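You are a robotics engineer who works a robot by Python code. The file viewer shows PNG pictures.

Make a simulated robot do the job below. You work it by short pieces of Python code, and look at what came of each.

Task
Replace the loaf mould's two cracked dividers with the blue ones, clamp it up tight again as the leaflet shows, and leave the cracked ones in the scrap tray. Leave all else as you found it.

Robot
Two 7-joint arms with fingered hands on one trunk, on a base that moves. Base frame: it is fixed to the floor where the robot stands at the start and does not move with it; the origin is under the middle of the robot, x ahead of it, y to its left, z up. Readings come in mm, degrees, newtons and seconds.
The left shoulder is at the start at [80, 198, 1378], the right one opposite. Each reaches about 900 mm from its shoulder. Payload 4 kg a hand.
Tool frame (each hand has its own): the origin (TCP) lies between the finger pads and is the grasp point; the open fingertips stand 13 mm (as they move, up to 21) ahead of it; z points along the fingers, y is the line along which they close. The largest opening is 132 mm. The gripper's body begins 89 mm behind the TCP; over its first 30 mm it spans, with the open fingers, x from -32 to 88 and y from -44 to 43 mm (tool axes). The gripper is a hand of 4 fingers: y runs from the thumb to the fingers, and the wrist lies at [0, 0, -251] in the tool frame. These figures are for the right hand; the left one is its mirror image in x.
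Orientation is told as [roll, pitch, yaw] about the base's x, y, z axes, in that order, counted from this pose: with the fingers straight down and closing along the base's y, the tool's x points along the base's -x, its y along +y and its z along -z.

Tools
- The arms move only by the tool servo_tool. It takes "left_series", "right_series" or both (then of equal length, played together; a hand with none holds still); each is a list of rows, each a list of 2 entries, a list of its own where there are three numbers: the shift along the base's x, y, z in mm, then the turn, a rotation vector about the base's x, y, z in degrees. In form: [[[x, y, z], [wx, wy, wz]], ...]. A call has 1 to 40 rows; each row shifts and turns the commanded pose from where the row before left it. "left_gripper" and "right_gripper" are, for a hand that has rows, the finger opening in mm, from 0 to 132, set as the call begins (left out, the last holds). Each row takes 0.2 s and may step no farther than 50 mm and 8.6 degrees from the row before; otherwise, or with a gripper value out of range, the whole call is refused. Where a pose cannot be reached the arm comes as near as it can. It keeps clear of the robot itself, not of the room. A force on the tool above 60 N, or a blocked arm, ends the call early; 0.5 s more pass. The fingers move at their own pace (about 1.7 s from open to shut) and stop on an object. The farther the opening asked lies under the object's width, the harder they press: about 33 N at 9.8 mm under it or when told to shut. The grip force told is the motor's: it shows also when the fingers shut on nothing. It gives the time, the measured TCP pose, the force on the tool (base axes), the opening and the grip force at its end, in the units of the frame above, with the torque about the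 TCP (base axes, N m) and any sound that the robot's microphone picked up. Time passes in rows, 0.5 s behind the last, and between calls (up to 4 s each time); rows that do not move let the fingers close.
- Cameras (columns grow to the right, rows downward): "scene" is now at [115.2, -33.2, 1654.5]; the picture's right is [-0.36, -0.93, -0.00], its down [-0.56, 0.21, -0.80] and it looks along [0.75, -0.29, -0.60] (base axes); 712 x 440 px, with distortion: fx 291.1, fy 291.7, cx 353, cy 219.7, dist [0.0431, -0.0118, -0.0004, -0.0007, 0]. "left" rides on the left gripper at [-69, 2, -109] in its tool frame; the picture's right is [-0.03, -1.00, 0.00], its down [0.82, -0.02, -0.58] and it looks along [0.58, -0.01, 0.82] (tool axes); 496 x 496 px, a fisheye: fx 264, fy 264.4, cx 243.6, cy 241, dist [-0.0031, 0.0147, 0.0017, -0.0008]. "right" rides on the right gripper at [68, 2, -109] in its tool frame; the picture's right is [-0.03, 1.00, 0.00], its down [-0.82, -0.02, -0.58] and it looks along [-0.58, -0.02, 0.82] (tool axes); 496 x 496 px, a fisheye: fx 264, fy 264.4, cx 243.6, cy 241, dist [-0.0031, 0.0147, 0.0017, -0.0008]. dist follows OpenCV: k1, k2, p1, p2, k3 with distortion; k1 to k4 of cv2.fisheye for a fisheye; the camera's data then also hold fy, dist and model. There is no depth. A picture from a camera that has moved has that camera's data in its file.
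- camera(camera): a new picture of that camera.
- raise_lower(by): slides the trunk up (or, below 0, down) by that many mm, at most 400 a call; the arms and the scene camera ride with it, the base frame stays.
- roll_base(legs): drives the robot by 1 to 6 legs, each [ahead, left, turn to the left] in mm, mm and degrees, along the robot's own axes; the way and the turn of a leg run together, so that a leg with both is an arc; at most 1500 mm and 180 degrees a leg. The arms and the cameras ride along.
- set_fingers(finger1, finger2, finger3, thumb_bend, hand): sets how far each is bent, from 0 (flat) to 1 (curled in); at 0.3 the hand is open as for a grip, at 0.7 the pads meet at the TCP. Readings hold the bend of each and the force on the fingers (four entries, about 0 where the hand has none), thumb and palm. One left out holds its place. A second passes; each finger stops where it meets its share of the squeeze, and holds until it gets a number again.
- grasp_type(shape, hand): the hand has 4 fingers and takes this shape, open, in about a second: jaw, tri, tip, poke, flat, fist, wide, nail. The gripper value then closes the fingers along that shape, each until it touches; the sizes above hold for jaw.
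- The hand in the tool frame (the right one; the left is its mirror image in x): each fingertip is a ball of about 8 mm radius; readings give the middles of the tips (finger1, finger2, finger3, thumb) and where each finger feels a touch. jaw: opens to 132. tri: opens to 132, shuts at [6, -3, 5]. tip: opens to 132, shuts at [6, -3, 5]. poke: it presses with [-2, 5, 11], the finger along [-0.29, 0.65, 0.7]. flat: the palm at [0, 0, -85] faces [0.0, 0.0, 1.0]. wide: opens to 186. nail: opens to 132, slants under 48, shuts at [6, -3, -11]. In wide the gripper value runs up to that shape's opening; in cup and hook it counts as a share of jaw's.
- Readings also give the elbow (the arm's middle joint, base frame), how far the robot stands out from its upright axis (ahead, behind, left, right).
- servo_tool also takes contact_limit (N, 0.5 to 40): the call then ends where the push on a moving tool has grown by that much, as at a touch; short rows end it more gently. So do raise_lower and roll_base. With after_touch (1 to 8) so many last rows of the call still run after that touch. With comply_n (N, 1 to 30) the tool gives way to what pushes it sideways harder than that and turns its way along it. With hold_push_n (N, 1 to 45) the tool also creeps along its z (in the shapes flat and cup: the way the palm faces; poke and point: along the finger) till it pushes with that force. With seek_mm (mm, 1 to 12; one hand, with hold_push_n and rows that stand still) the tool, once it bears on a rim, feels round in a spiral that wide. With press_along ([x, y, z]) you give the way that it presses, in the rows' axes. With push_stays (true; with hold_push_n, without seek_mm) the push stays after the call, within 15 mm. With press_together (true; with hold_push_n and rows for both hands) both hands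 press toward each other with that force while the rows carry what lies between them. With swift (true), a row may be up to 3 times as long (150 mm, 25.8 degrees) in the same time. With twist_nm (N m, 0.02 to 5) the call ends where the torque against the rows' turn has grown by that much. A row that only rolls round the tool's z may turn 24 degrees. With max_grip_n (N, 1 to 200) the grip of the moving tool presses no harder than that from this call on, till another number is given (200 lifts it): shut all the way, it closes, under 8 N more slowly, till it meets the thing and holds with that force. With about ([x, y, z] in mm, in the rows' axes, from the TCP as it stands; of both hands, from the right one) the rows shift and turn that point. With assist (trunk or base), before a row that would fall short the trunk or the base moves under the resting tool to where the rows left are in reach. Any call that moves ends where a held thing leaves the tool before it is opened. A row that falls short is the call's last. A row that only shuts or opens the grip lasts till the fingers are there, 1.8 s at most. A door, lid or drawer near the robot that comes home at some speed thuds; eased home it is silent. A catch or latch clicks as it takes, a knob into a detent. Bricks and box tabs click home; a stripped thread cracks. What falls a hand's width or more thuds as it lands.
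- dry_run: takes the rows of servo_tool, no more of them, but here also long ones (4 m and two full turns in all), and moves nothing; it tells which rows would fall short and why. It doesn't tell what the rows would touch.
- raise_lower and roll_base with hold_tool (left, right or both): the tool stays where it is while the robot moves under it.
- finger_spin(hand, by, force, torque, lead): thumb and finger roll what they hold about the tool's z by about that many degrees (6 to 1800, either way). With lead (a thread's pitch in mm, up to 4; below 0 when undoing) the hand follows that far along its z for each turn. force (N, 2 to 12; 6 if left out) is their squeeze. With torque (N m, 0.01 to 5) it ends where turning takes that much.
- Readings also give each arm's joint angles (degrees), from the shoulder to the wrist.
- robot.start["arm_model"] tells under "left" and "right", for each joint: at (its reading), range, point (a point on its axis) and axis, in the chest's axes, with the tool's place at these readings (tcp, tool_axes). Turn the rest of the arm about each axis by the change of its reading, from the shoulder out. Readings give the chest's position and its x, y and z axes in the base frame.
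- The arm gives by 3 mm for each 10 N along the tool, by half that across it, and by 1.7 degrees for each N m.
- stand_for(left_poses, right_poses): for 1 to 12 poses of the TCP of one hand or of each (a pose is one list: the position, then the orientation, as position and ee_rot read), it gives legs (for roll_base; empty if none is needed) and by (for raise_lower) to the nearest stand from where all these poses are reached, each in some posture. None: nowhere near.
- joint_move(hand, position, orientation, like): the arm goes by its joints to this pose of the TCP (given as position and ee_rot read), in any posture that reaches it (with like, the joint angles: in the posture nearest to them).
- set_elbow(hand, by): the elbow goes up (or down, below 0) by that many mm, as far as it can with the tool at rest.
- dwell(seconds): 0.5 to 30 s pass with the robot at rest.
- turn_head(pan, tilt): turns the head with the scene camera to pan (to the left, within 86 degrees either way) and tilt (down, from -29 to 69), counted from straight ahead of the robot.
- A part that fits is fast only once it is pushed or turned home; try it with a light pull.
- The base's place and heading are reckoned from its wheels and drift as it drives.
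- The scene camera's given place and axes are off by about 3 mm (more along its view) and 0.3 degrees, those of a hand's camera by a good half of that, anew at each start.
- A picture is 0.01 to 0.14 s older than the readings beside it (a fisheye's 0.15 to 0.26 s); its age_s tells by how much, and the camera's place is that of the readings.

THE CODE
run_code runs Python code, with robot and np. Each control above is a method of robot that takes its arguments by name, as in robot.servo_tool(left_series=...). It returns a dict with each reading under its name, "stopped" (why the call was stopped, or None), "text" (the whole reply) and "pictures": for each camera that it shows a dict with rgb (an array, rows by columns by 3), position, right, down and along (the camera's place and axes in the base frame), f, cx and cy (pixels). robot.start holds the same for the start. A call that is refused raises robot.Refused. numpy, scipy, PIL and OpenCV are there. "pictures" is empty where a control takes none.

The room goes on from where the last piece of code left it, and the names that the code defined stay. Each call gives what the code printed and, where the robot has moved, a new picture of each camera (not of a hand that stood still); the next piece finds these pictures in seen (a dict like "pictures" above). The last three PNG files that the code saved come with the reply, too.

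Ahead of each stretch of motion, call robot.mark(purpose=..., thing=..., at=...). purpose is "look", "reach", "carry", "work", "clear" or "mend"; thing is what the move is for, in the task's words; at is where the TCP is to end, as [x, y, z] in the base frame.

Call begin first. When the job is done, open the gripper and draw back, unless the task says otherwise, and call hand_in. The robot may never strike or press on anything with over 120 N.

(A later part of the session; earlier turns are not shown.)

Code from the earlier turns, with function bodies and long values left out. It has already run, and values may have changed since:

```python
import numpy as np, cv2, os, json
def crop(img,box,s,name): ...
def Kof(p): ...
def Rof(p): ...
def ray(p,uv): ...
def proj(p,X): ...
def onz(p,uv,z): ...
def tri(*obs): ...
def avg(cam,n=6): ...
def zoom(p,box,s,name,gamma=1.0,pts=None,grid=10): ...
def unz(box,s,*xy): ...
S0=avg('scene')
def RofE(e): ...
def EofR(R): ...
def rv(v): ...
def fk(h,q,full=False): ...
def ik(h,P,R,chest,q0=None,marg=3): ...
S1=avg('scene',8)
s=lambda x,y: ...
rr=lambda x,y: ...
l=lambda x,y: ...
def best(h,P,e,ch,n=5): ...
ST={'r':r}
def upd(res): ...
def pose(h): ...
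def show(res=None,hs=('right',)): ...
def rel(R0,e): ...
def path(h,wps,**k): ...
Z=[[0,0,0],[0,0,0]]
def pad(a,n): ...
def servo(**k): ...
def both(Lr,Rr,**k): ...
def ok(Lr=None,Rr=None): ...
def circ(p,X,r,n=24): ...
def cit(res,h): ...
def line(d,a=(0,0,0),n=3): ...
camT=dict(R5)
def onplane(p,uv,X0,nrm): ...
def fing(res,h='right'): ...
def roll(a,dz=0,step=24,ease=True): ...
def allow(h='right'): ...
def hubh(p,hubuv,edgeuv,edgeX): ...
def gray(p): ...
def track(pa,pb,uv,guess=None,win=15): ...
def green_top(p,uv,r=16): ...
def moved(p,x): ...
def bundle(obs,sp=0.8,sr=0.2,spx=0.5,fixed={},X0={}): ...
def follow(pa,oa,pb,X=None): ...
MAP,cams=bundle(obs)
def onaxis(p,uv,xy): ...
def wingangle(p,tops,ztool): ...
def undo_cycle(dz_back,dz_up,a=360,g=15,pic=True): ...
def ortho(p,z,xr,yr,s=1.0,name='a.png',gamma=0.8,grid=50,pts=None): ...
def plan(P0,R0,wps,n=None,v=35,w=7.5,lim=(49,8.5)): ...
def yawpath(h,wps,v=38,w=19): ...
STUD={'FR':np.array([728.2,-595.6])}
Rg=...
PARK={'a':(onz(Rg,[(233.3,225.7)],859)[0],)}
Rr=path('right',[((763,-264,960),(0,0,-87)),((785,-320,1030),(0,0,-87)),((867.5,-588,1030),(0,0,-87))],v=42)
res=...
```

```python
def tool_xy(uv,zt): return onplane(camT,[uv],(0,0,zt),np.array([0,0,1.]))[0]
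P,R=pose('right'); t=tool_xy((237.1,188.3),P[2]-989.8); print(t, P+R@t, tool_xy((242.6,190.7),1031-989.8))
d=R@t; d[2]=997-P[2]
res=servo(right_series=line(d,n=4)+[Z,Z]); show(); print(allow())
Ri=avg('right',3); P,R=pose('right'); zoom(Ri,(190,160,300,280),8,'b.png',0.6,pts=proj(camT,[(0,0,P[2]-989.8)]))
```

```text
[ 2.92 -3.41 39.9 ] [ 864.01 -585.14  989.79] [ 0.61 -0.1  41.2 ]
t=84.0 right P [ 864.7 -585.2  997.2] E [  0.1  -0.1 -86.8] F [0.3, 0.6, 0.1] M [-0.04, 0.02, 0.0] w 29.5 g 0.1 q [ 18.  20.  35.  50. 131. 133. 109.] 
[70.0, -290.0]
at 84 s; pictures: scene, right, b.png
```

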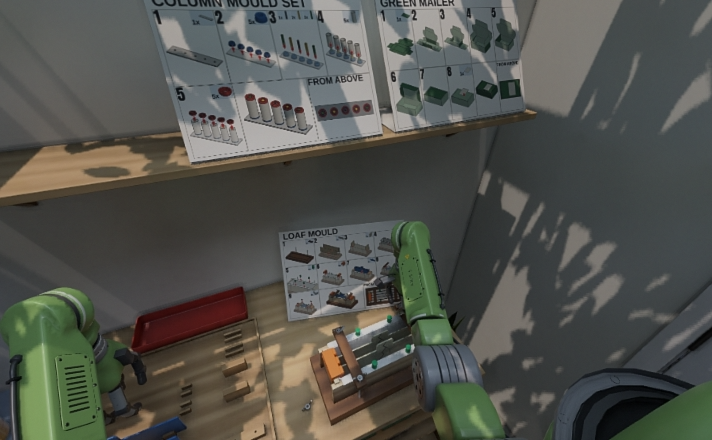

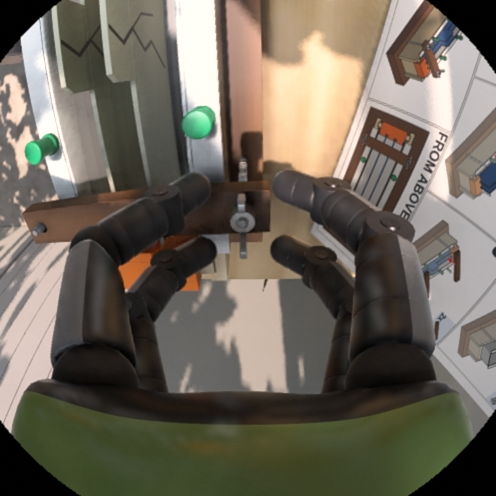

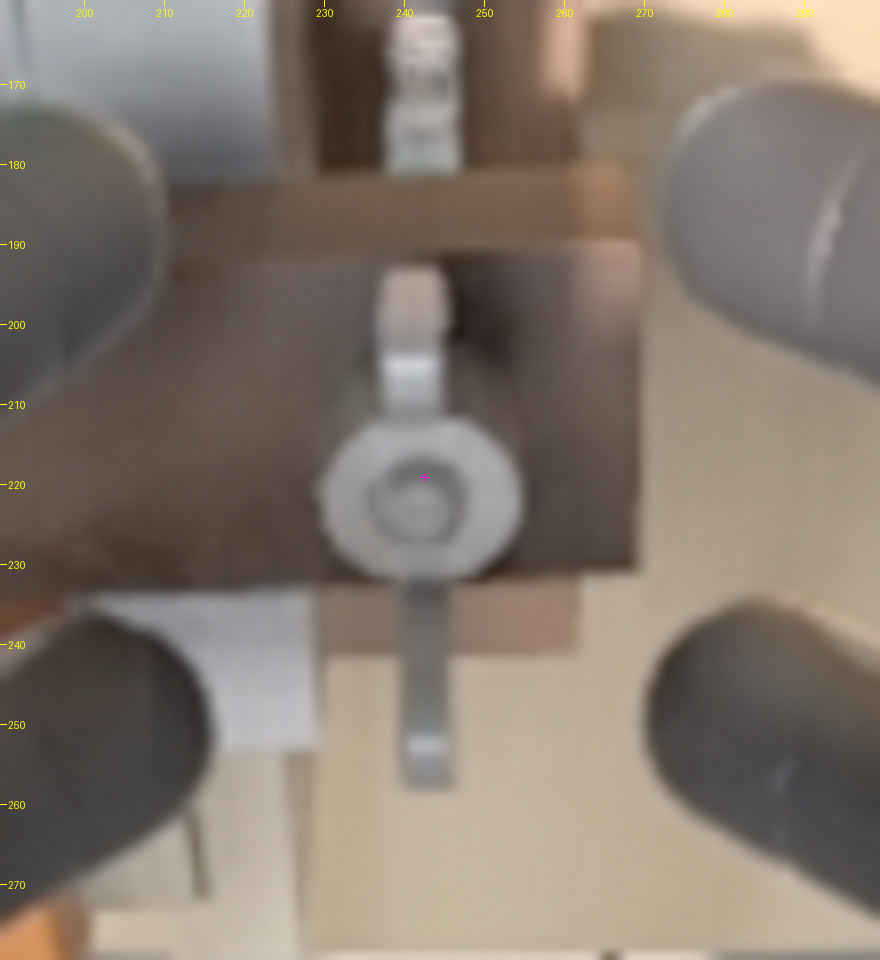

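```python
robot.mark(purpose="work", thing="back right wing nut", at=[864.5,-586.3,1000])
res=servo(right_series=[[[0,-1.0,0],[0,0,0]]]+[Z]*5+roll(294,dz=0.7),right_gripper=0,max_grip_n=12); show(); fing(res); print(allow())
Rj=avg('right',2); zoom(Rj,(190,160,300,280),8,'a.png',0.6,pts=proj(camT,[(0,0,7.5)]))
```

```text
t=88.3 right P [ 866.3 -586.8  997.6] E [   0.2    0.  -152.7] F [6.2, -1.5, -3.7] M [-0.07, 0.0, 0.0] w 0.1 g 12.1 q [  18.   15.   64.   14.  143.  113. -173.] 
 tips [[18.5, 3.1, 4.5], [-18.5, 6.2, 5.0], [-17.2, -8.0, 5.5], [19.6, -5.0, 2.5]] ff [14.4, 12.9, 11.7, 0.0, 0.0, 0.0] touch [[15.1, 0.7, 4.3], [-18.2, 1.0, 5.2], [-19.0, -3.3, 5.1], None]
[360.0, 0.0]
at 88 s; pictures: scene, right, a.png
```

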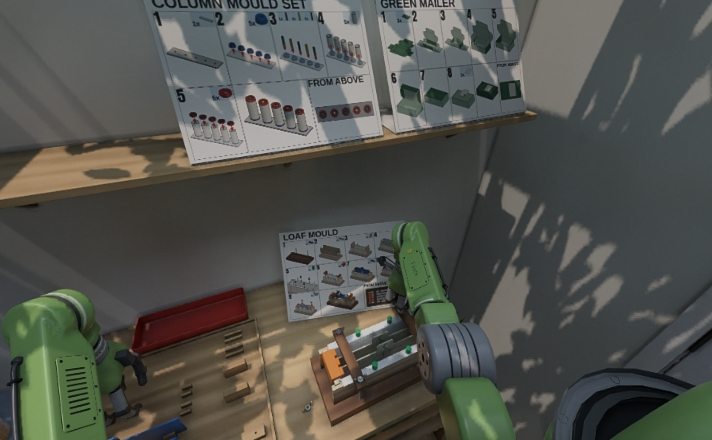

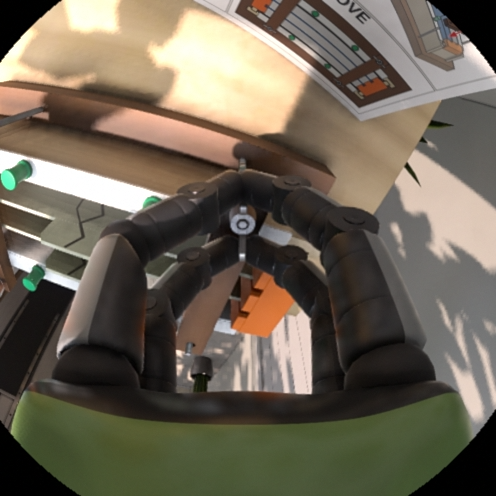

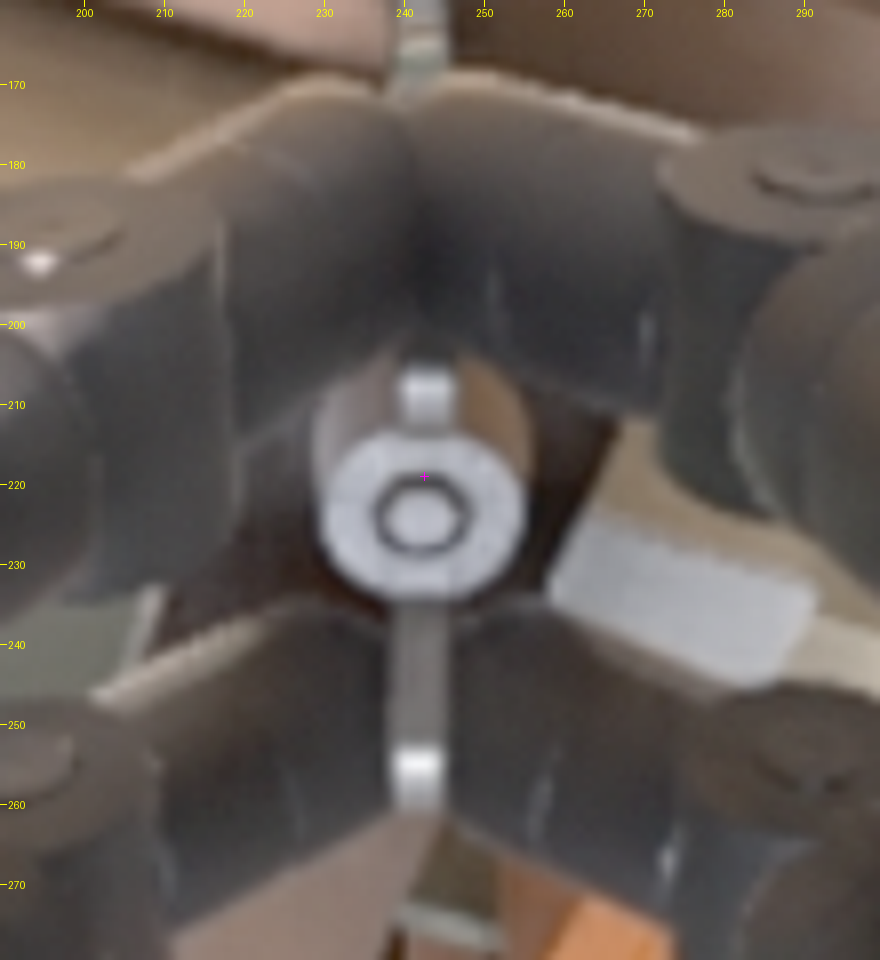

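```python
def back(a,dz=0,w=28,dxy=(0,0)):
    rows=[Z,Z]+roll(a,dz=dz)
    n=len(rows)-2
    for x in rows[2:]: x[0][0]+=dxy[0]/n; x[0][1]+=dxy[1]/n
    res=servo(right_series=rows,right_gripper=w); show(); return res
def stroke(a,dz,g=12,tail=0,**k):
    res=servo(right_series=[Z]*5+roll(a,dz=dz)+[Z]*tail,right_gripper=0,max_grip_n=g,**k); show(); fing(res)
    if tail: print('   mean',res.get('right_mean force'))
    return res
back(-360); print(allow()); Rk=avg('right',2)
stroke(357,1.0)
back(-360); stroke(360,1.0,tail=2)
Rl=avg('right',2)
zoom(Rk,(190,160,300,280),8,'a.png',0.6,pts=proj(camT,[(0,0,7.5)]))
zoom(Rl,(190,160,300,280),8,'b.png',0.6,pts=proj(camT,[(0,0,7.5)]))
```

```text
t=94.2 right P [ 863.9 -585.3  997.7] E [   0.     0.  -152.9] F [0.9, -0.8, -0.2] M [0.0, -0.01, 0.06] w 28.9 g 0.0 q [ 18.  27.  18.  64. 127. 139. 171.] 
[0.0, -360.0]
t=99.5 right P [ 864.5 -586.5  997.9] E [   0.5   -0.2 -155.6] F [6.0, -1.0, -2.8] M [-0.02, -0.01, -0.03] w 0.0 g 12.2 q [  18.   14.   63.   17.  142.  114. -170.] 
 tips [[18.5, 3.6, 4.6], [-18.0, 6.2, 5.0], [-17.9, -7.2, 5.3], [18.9, -3.8, 4.6]] ff [12.8, 11.2, 10.6, 0.0, 0.0, 0.1] touch [[16.7, 1.1, 4.2], [-18.3, 1.2, 5.2], [-19.0, -1.9, 5.3], None]
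t=105.5 right P [ 863.9 -586.1 1000.3] E [   0.     0.  -155.7] F [-0.7, -0.3, -0.3] M [0.03, -0.01, 0.01] w 28.8 g 0.0 q [ 18.  28.  15.  67. 125. 142. 172.] 
t=111.2 right P [ 864.3 -585.7  997.7] E [   0.5    0.  -155.6] F [6.2, -0.9, -0.9] M [0.0, -0.02, -0.02] w 0.0 g 12.6 q [  18.   14.   58.   25.  139.  119. -173.] 
 tips [[18.3, 6.5, 4.0], [-17.8, 6.3, 3.9], [-17.8, -7.4, 4.8], [19.9, -2.9, 4.0]] ff [12.0, 11.1, 11.2, 0.0, 10.5, 0.0] touch [[16.0, 2.3, 3.7], [-17.6, 0.9, 4.2], [-18.9, -2.2, 5.6], [16.1, 0.2, 2.8]]
   mean [4.21, -0.25, -0.72]
at 111 s; pictures: scene, left, a.png, b.png
```

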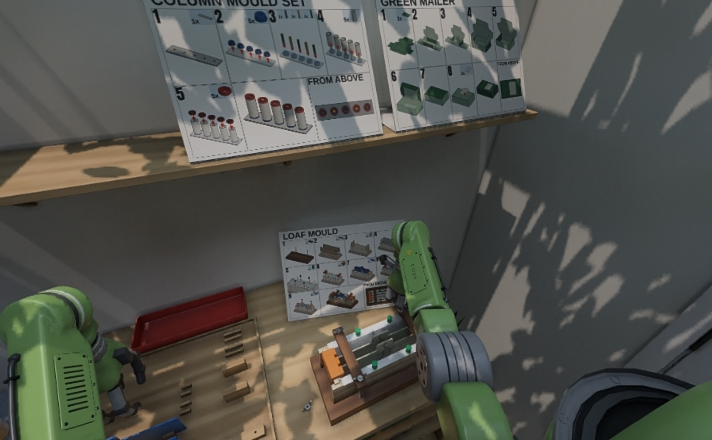

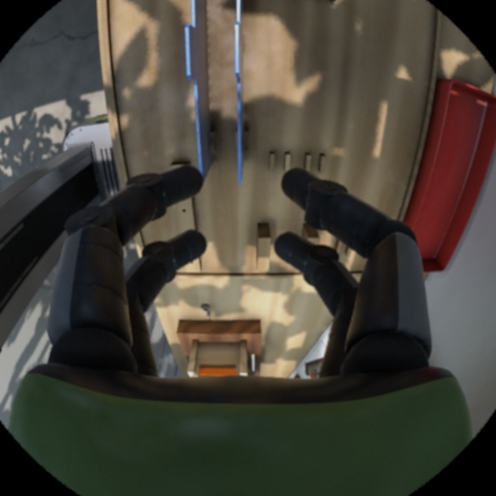

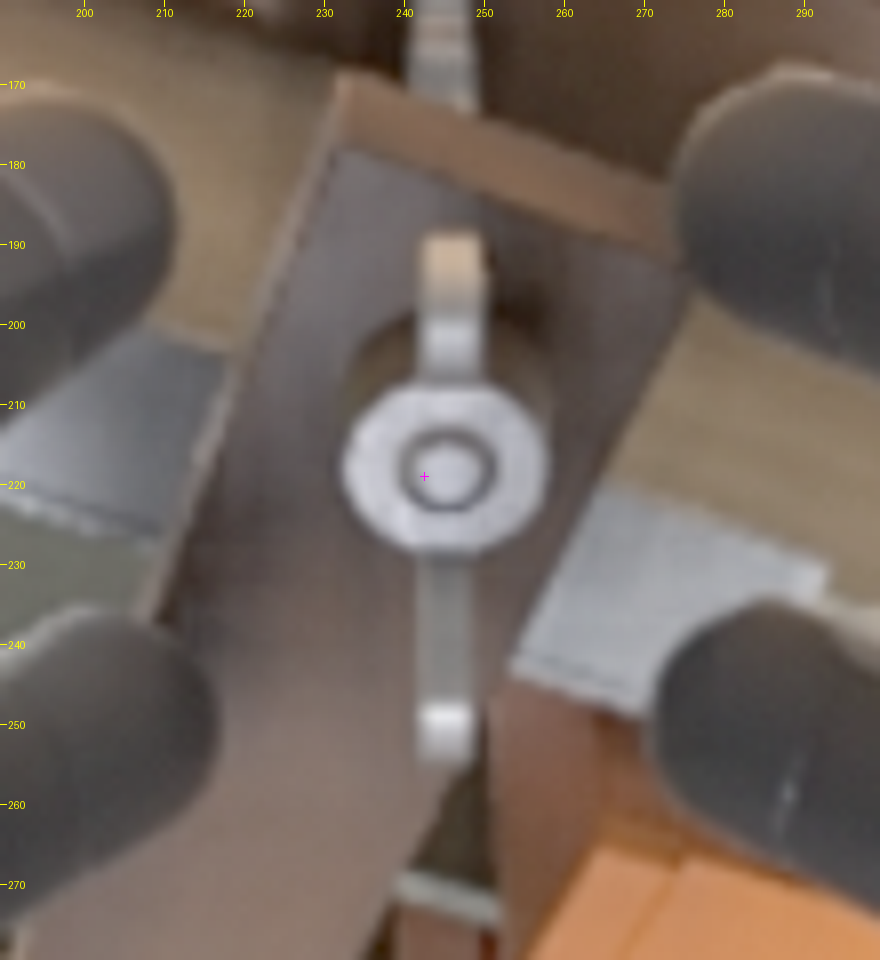

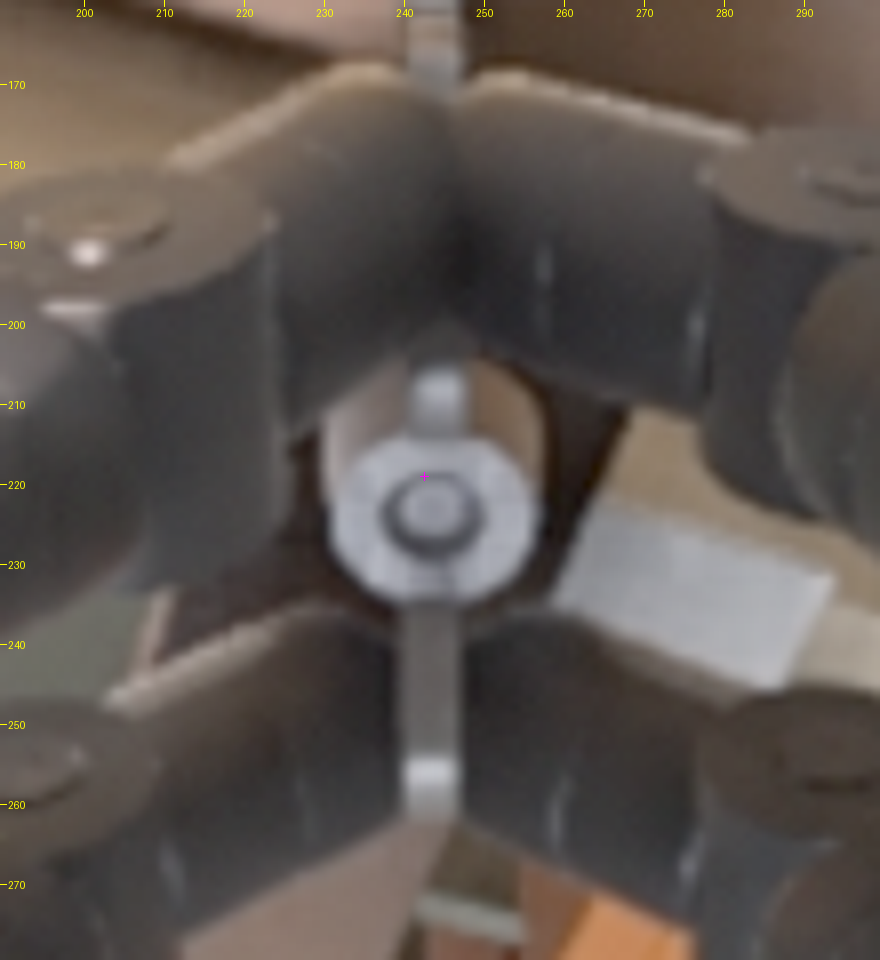

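```python
back(-360,dz=-0.5); Rk=avg('right',2)
stroke(357,3.5,g=10,tail=3)
Rl=avg('right',2)
zoom(Rk,(190,160,300,280),8,'a.png',0.6,pts=proj(camT,[(0,0,7.5)]))
zoom(Rl,(190,160,300,280),8,'b.png',0.6,pts=proj(camT,[(0,0,7.5)]))
```

```text
t=116.5 right P [ 862.8 -585.7  998.9] E [   0.1   -0.2 -156. ] F [0.1, 0.6, 0.1] M [-0.02, -0.01, -0.03] w 27.7 g 0.0 q [ 18.  30.  10.  70. 124. 143. 172.] 
t=122.1 right P [ 865.2 -586.5  998.8] E [   0.3   -0.3 -158.6] F [5.1, 0.6, -2.3] M [-0.03, 0.02, -0.05] w 0.0 g 10.1 q [  18.   14.   56.   27.  139.  120. -171.] 
 tips [[18.1, 6.7, 3.5], [-17.3, 8.5, 3.5], [-17.9, -5.3, 5.3], [20.1, -2.5, 4.5]] ff [10.0, 8.5, 9.1, 0.0, 7.9, 0.1] touch [[16.3, 2.2, 4.5], [-18.0, 1.9, 4.2], [-17.6, -0.9, 4.7], [16.2, 0.2, 2.3]]
   mean [4.93, -0.23, -2.8]
at 122 s; pictures: scene, right, a.png, b.png
```

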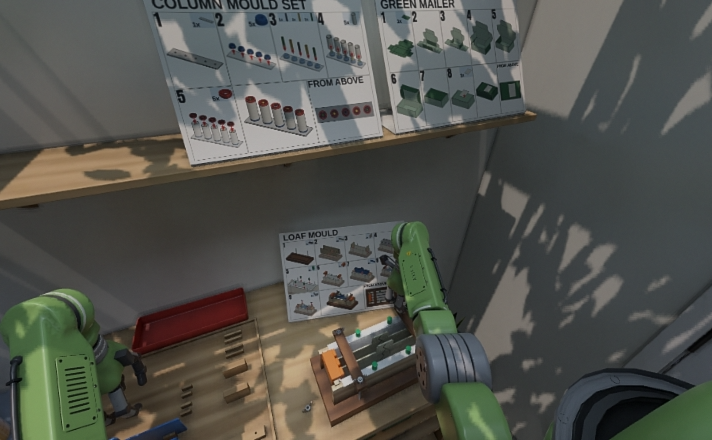

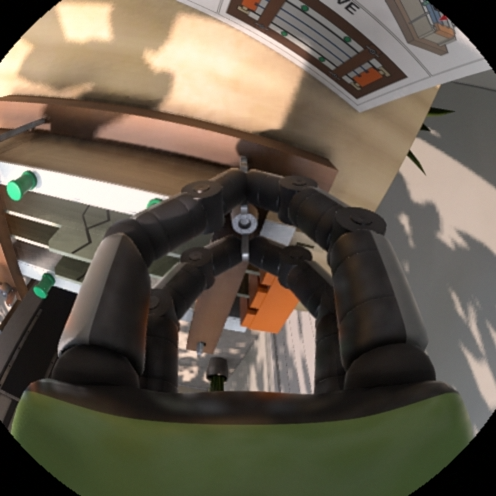

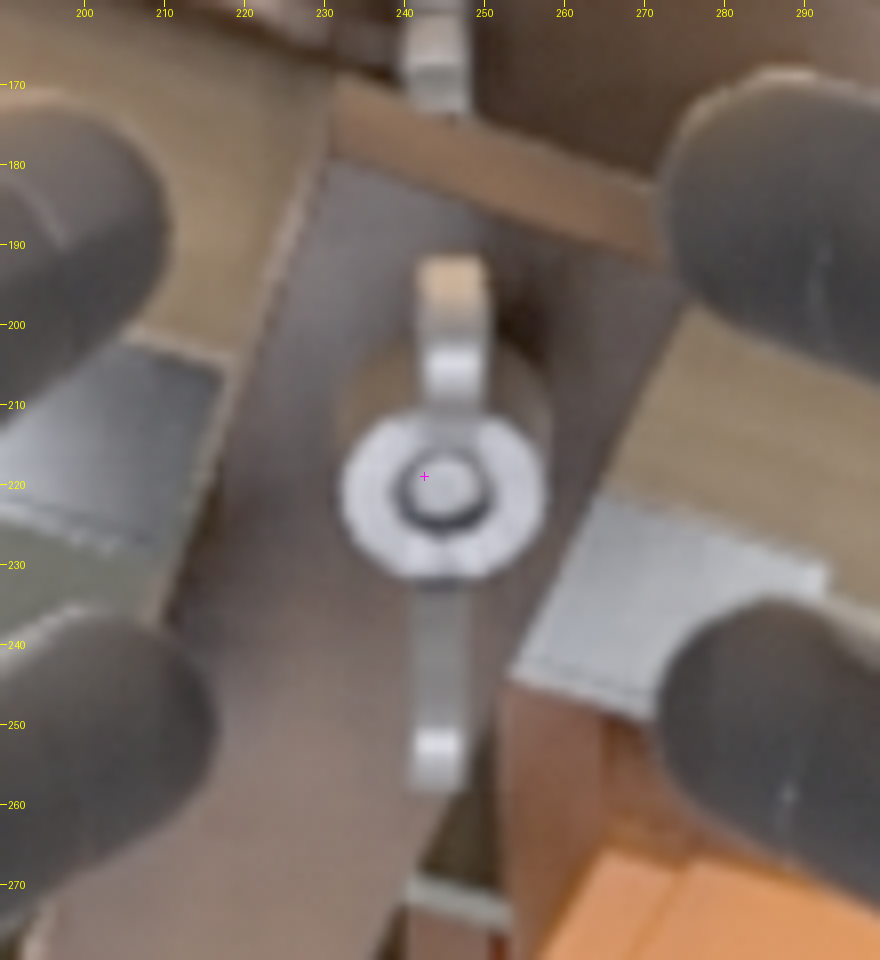

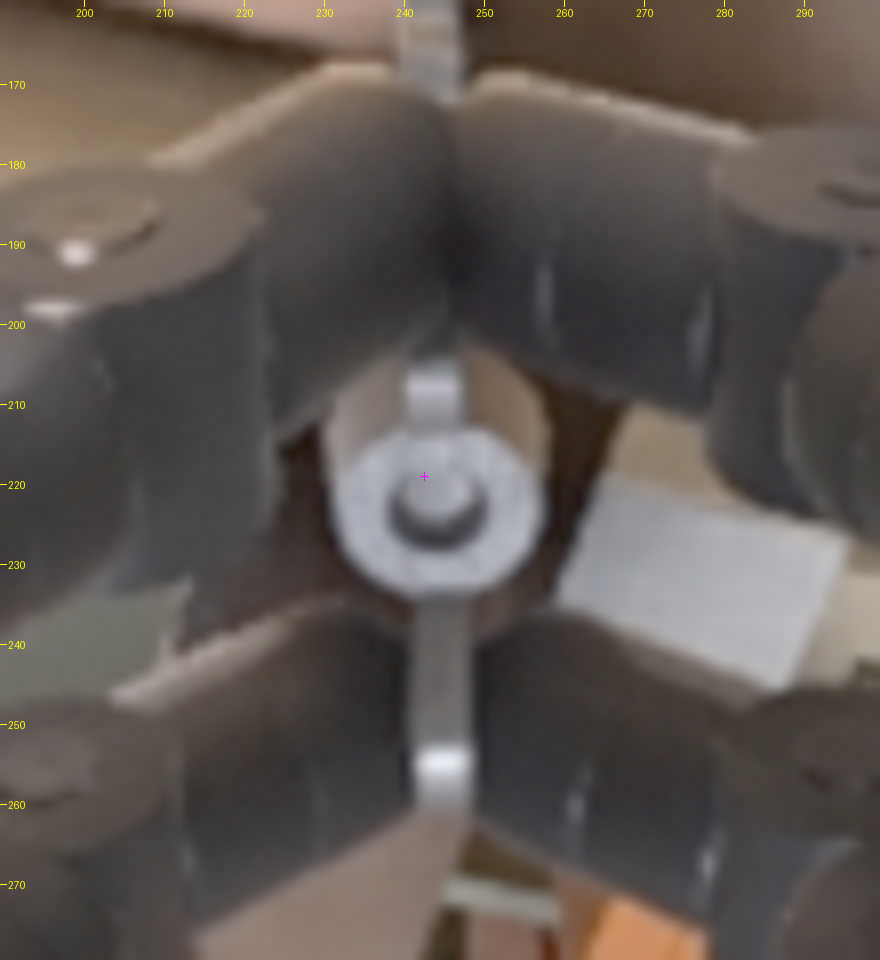

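```python
back(-180,dz=-1.5,dxy=(1.0,0)); Rk=avg('right',2)
stroke(180,3.0,g=10,tail=3)
Rl=avg('right',2)
zoom(Rk,(190,160,300,280),8,'a.png',0.6,pts=proj(camT,[(0,0,7.5)]))
zoom(Rl,(190,160,300,280),8,'b.png',0.6,pts=proj(camT,[(0,0,7.5)]))
```

```text
t=125.6 right P [ 864.8 -585.2 1003.8] E [ 0.3  0.  20.8] F [-0.3, -0.5, 0.1] M [-0.03, 0.0, 0.01] w 28.1 g 0.0 q [ 19.  22.  32.  52. 130. 135.   1.] 
t=130.3 right P [ 865.3 -585.4 1008. ] E [   0.2   -0.1 -158.8] F [-0.5, -0.1, 2.7] M [-0.04, -0.02, 0.04] w 1.4 g 10.0 q [  18.   15.   56.   28.  138.  122. -172.] 
 tips [[17.9, 4.2, 4.6], [-18.5, 2.5, 4.1], [-18.2, -4.2, 4.8], [17.7, -9.9, 5.1]] ff [9.9, 8.9, 7.7, 0.1, 9.6, 0.1] touch [[18.2, -0.4, 5.4], [-15.7, -0.1, 3.9], [-16.0, -1.1, 3.5], [18.3, -4.8, 3.7]]
   mean [-1.49, -1.12, 1.78]
at 130 s; pictures: scene, right, a.png, b.png
```

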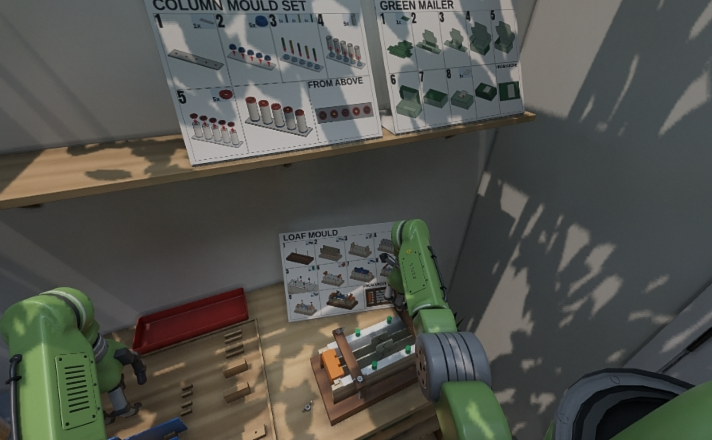

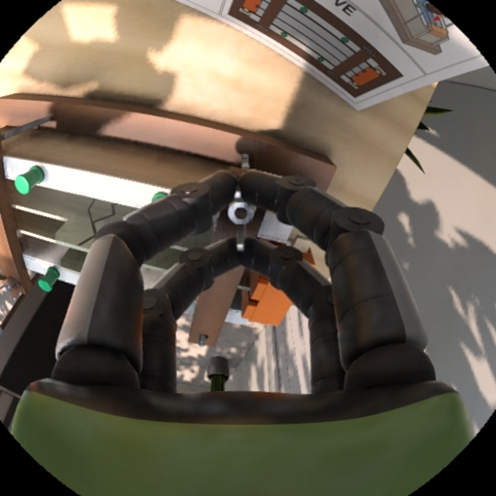

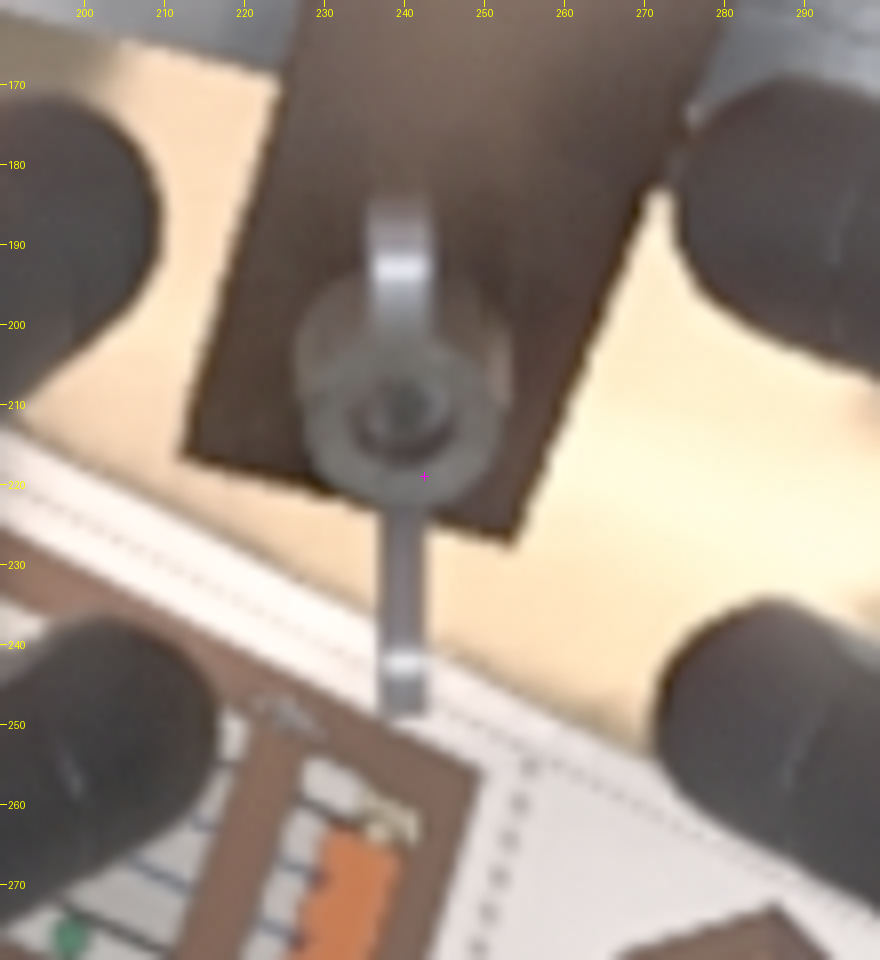

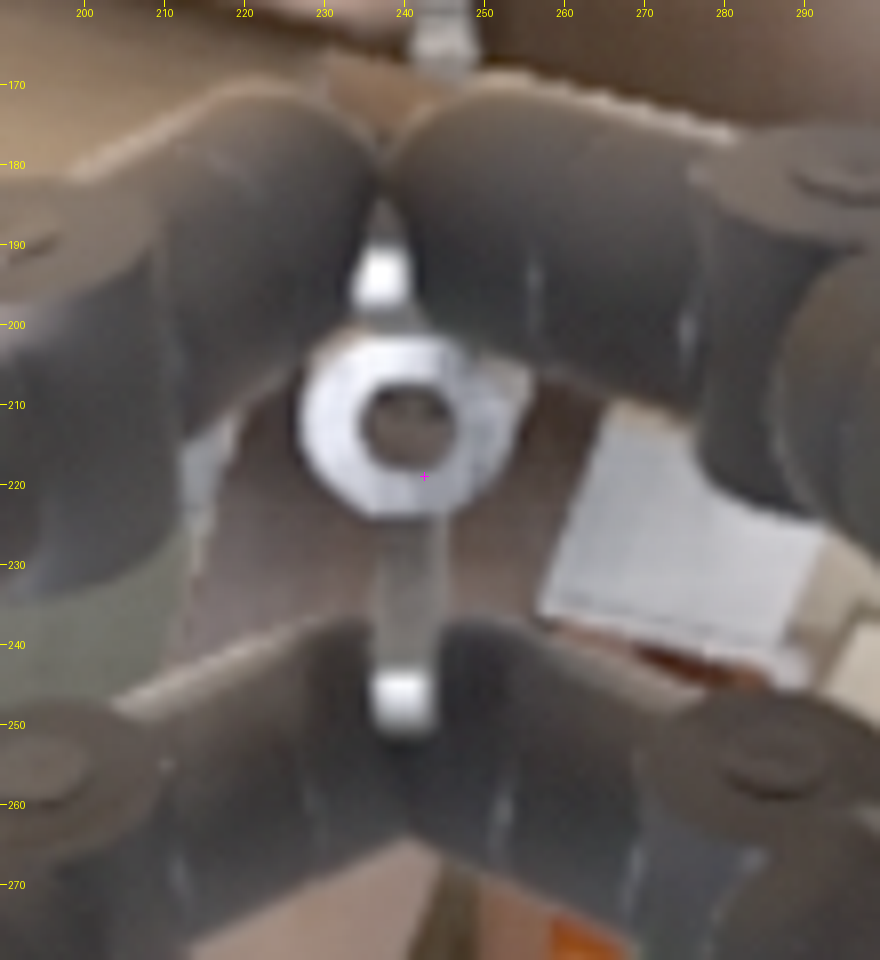

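```python
STUD['BR']=np.array([864.6,-585.6])
robot.mark(purpose="carry", thing="back right wing nut", at=[760,-212,866])
res=servo(right_series=[[[0,0,4],[0,0,0]]]*3,contact_limit=6); show(); fing(res)
Rm=avg('right',2); zoom(Rm,(190,160,300,280),8,'a.png',0.6,pts=proj(camT,[(0,0,7.5)]))
P,R=pose('right'); y0=ST['r']['right_ee_rot'][2]%360; A=-87-y0; print(A)
Rr=yawpath('right',[((835,-500,1034),0.22*A),((785,-320,1030),0.58*A),((762,-225,975),0.82*A),((760,-214,882),A)])
if res['right_grasp_force']>5 and ok(Rr=Rr):
    res=servo(right_series=Rr,swift=True); show(); fing(res)
    Rf=avg('right',2); zoom(Rf,(190,150,300,280),8,'b.png',0.6)
```

```text
t=131.4 right P [ 864.4 -585.6 1018.9] E [   0.2   -0.1 -158.8] F [0.1, 0.2, -0.2] M [0.0, 0.0, -0.01] w 0.5 g 10.3 q [  18.   15.   57.   28.  136.  124. -173.] 
 tips [[17.9, 4.2, 4.6], [-18.5, 2.5, 4.1], [-18.2, -4.2, 4.8], [17.7, -9.9, 5.1]] ff [9.6, 9.3, 0.0, 0.0, 9.5, 0.0] touch [[18.5, -0.3, 5.3], [-15.1, -0.7, 3.6], None, [19.8, -3.3, 5.5]]
-288.2
t=135.4 right P [ 759.6 -213.   880.5] E [  0.2  -0.2 -87.4] F [0.2, 0.1, 0.1] M [0.01, 0.05, 0.0] w 1.3 g 9.6 q [-28.  14.   6.  78. 138. 121. 164.] 
 tips [[17.9, 4.2, 4.6], [-18.2, 3.0, 3.3], [-18.2, -4.2, 4.8], [19.4, -8.9, 5.7]] ff [10.0, 0.0, 0.1, 0.1, 9.9, 0.1] touch [[17.1, -0.3, 5.2], None, None, [18.6, -2.5, 4.4]]
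at 135 s; pictures: scene, right, a.png, b.png
```

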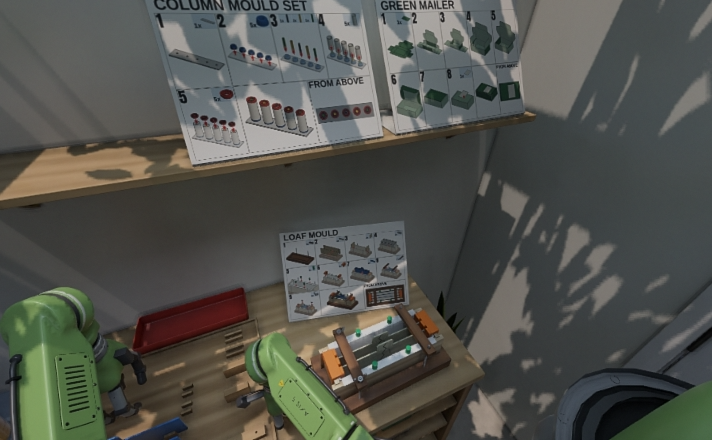

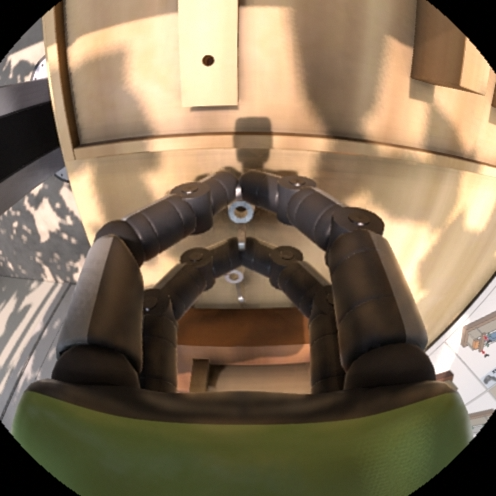

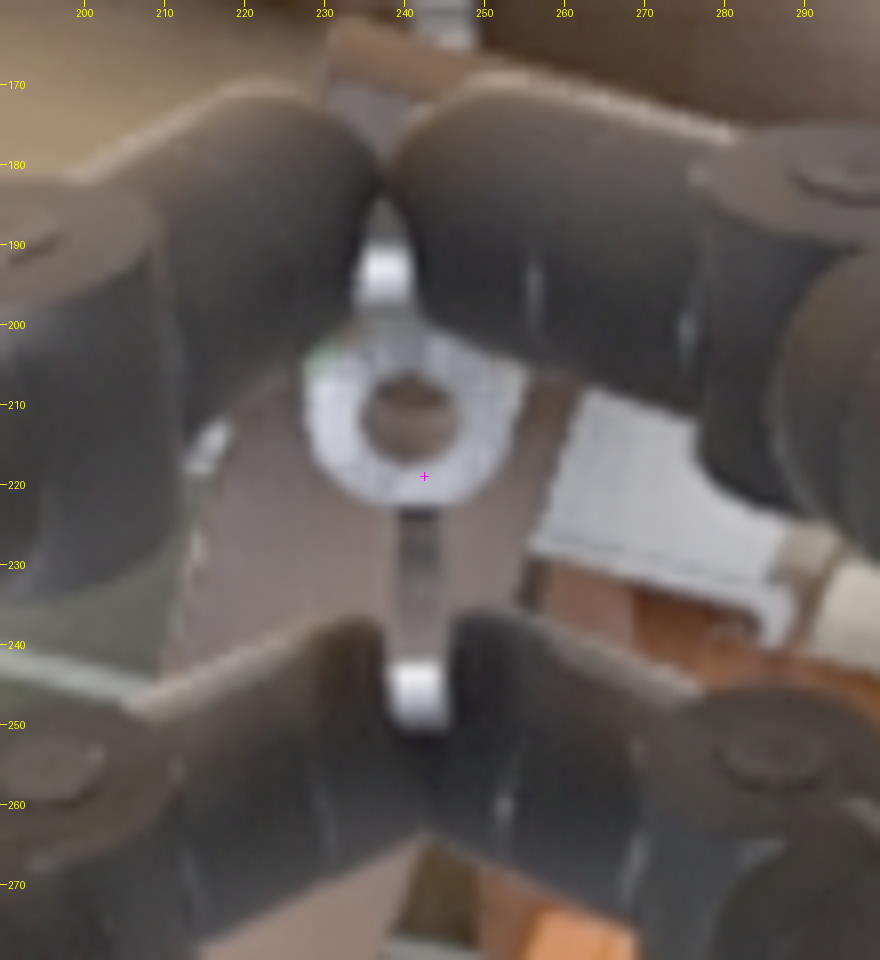

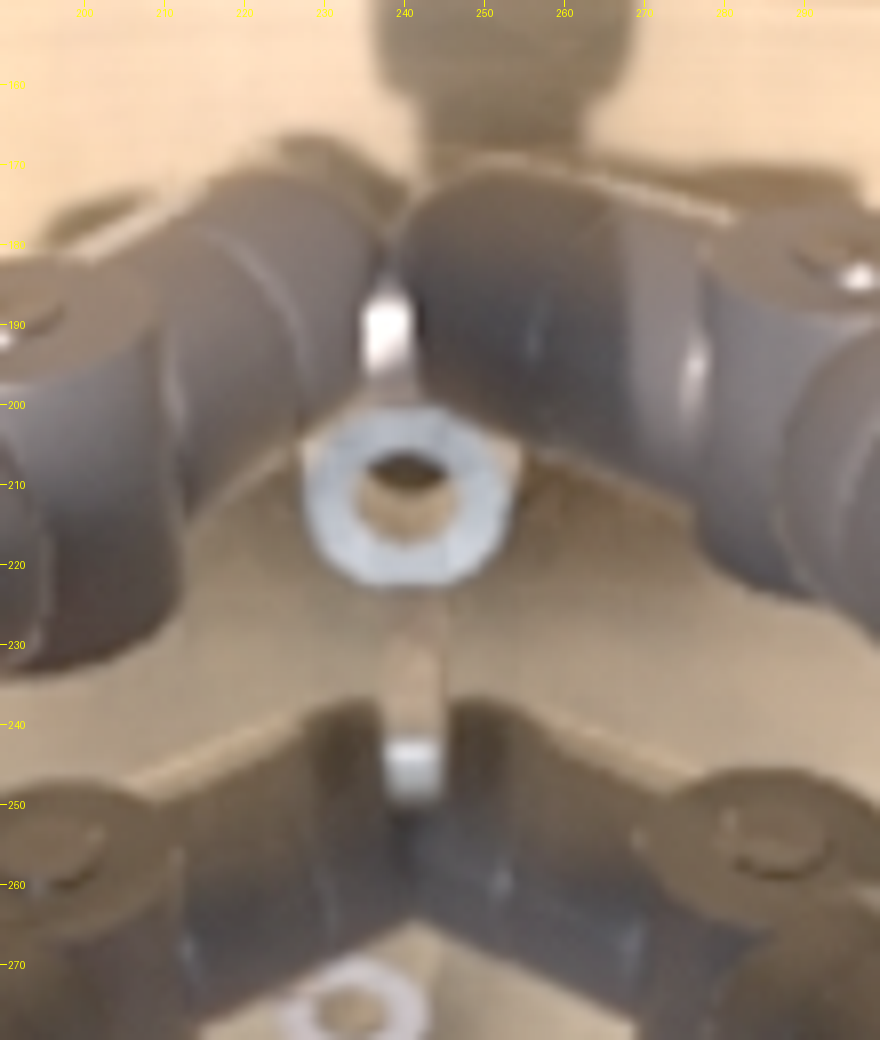

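```python
def setdown(zfast,slow=14,w=28,lim=2.0,h='right'):
    P,R=pose(h); d=zfast-P[2]; n=max(1,int(np.ceil(abs(d)/5)))
    rows=([[[0,0,d/n],[0,0,0]]]*n if d<-1 else [])+[[[0,0,-2.0],[0,0,0]]]*int(slow/2)
    res=servo(**{h+'_series':rows},contact_limit=lim); show(hs=(h,)); fing(res,h)
    return res
res=setdown(870,12)
if res['stopped']:
    robot.mark(purpose="clear", thing="back right wing nut", at=[760,-213,900])
    res=servo(right_series=[Z,Z],right_gripper=28); show()
    Rg2=avg('right',3); zoom(Rg2,(190,150,300,320),6,'b.png',0.6)
```

```text
t=137.3 right P [ 760.9 -213.2  867.4] E [  0.3  -0.3 -87.1] F [0.7, -0.1, 0.2] M [0.04, 0.02, -0.03] w 1.9 g 10.5 q [-28.  15.   5.  76. 140. 118. 166.] STOP:stopped in row 7 (right hand): the force on the tool changed by as much as was asked; the commanded pose now lies on the row's line, as far along as the tool got
 tips [[17.6, 5.7, 5.1], [-18.2, 3.0, 3.3], [-18.3, -5.5, 3.7], [18.6, -7.9, 4.3]] ff [9.8, 0.1, 0.1, 0.0, 9.9, 0.0] touch [[18.7, 0.3, 5.4], None, None, [18.7, -2.9, 3.8]]
t=139.4 right P [ 759.5 -213.7  870. ] E [  0.4  -0.2 -87.1] F [-0.6, -1.0, 0.2] M [0.01, 0.03, 0.02] w 29.1 g 0.1 q [-28.  15.   5.  76. 140. 118. 165.]
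at 139 s; pictures: scene, right, b.png
```

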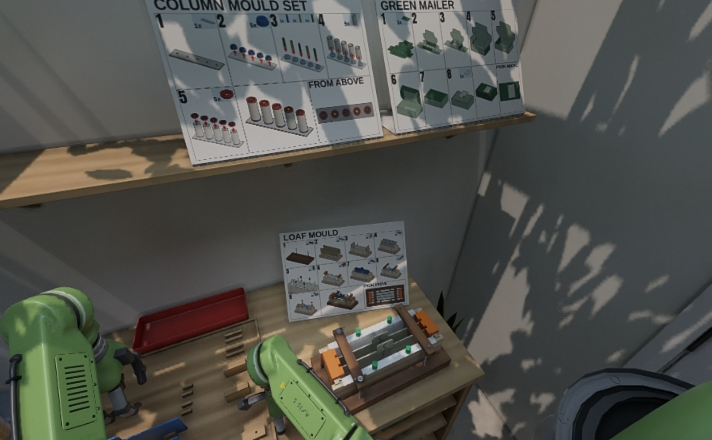

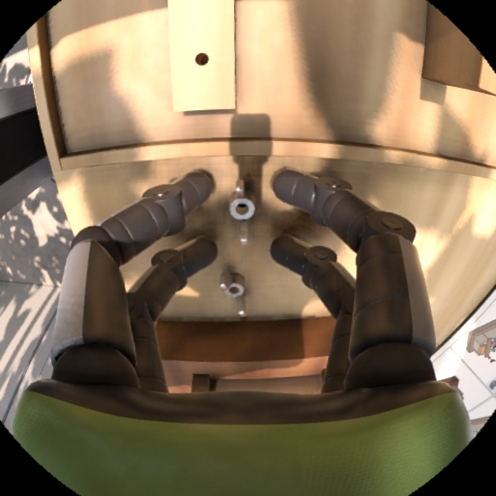

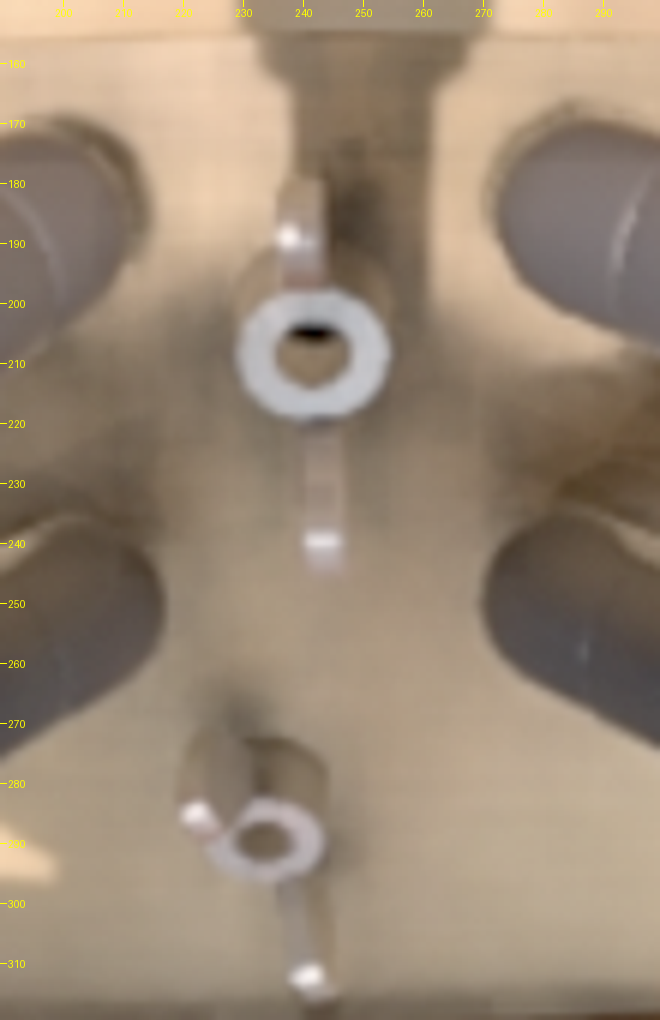

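```python
PARK['b']=(onz(Rg2,[(241.5,208.3)],860)[0],); print(PARK, onz(Rg2,[(233.5,289.5)],860), tri((Rg,(233.3,225.7)),(Rg2,(233.5,289.5))))
robot.mark(purpose="reach", thing="back left wing nut", at=[854,-386.5,997])
Rr=path('right',[((764,-216,950),(0,0,-87)),((805,-285,1028),(0,0,-87)),((854,-386.5,1030),(0,0,-87))],v=42)
if ok(Rr=Rr):
    res=servo(right_series=Rr+[Z,Z]); show()
    Rh2=avg('right',3); zoom(Rh2,(190,150,300,280),8,'b.png',0.6,pts=proj(camT,[(0,0,pose('right')[0][2]-989.8)]))
```

```text
{'a': (array([ 754.38, -265.94,  859.  ]),), 'b': (array([ 758.42, -208.87,  860.  ]),)} [[ 754.54 -267.56  860.  ]] (array([ 754.6, -261.9,  865.5]), [0.0, 0.0])
t=142.6 right P [ 854.5 -387.7 1028.2] E [ -0.1   0.  -87.1] F [0.0, -0.9, 0.2] M [0.04, 0.0, -0.01] w 29.3 g 0.1 q [ -4.  12.  40.  61. 119. 149. 120.]
at 143 s; pictures: scene, right, b.png
```

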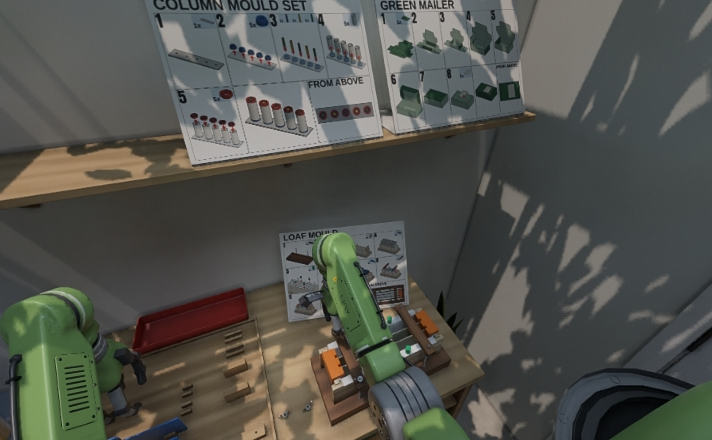

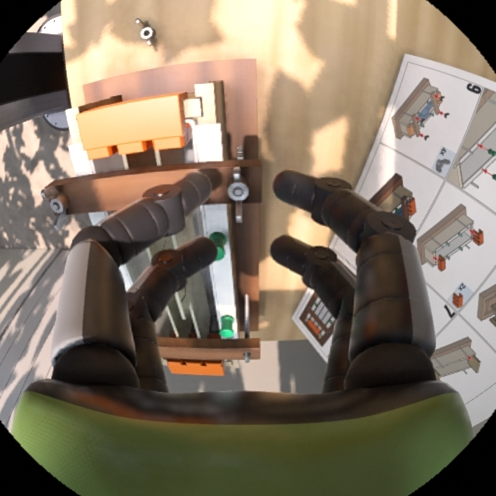

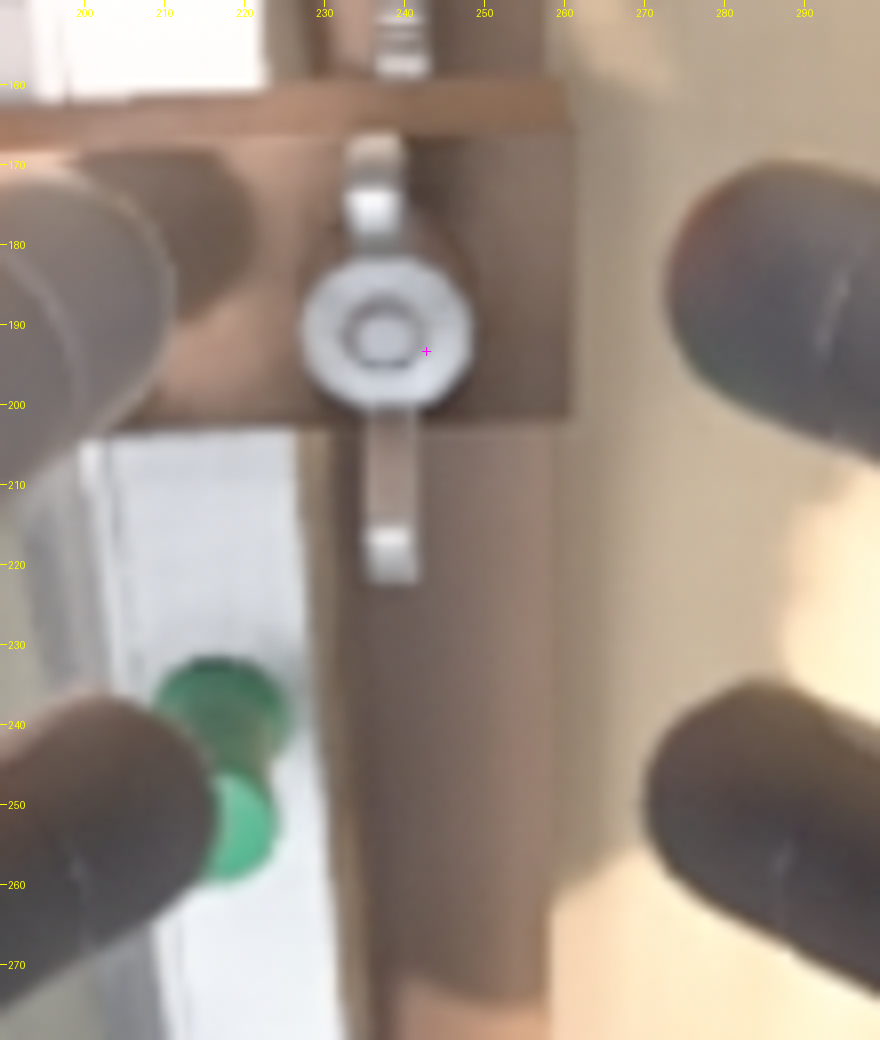

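```python
P,R=pose('right'); t=tool_xy((237.7,191.0),P[2]-989.8); t[0]-=0.5; print(t, P+R@t)
d=R@t; d[2]=997.3-P[2]
res=servo(right_series=line(d,n=4)+[Z,Z]); show(); print(allow())
Ri2=avg('right',3); P,R=pose('right'); zoom(Ri2,(190,160,300,280),8,'b.png',0.6,pts=proj(camT,[(0,0,P[2]-989.8)]))
```

```text
[ 1.26 -3.05 38.4 ] [ 851.32 -386.6   989.81]
t=143.9 right P [ 851.8 -386.2  998.5] E [ -0.1   0.1 -87.1] F [-1.3, 0.2, -0.2] M [-0.01, 0.0, -0.02] w 29.3 g 0.1 q [ -4.  13.  34.  64. 123. 144. 124.] 
[50.0, -310.0]
at 144 s; pictures: scene, right, b.png
```

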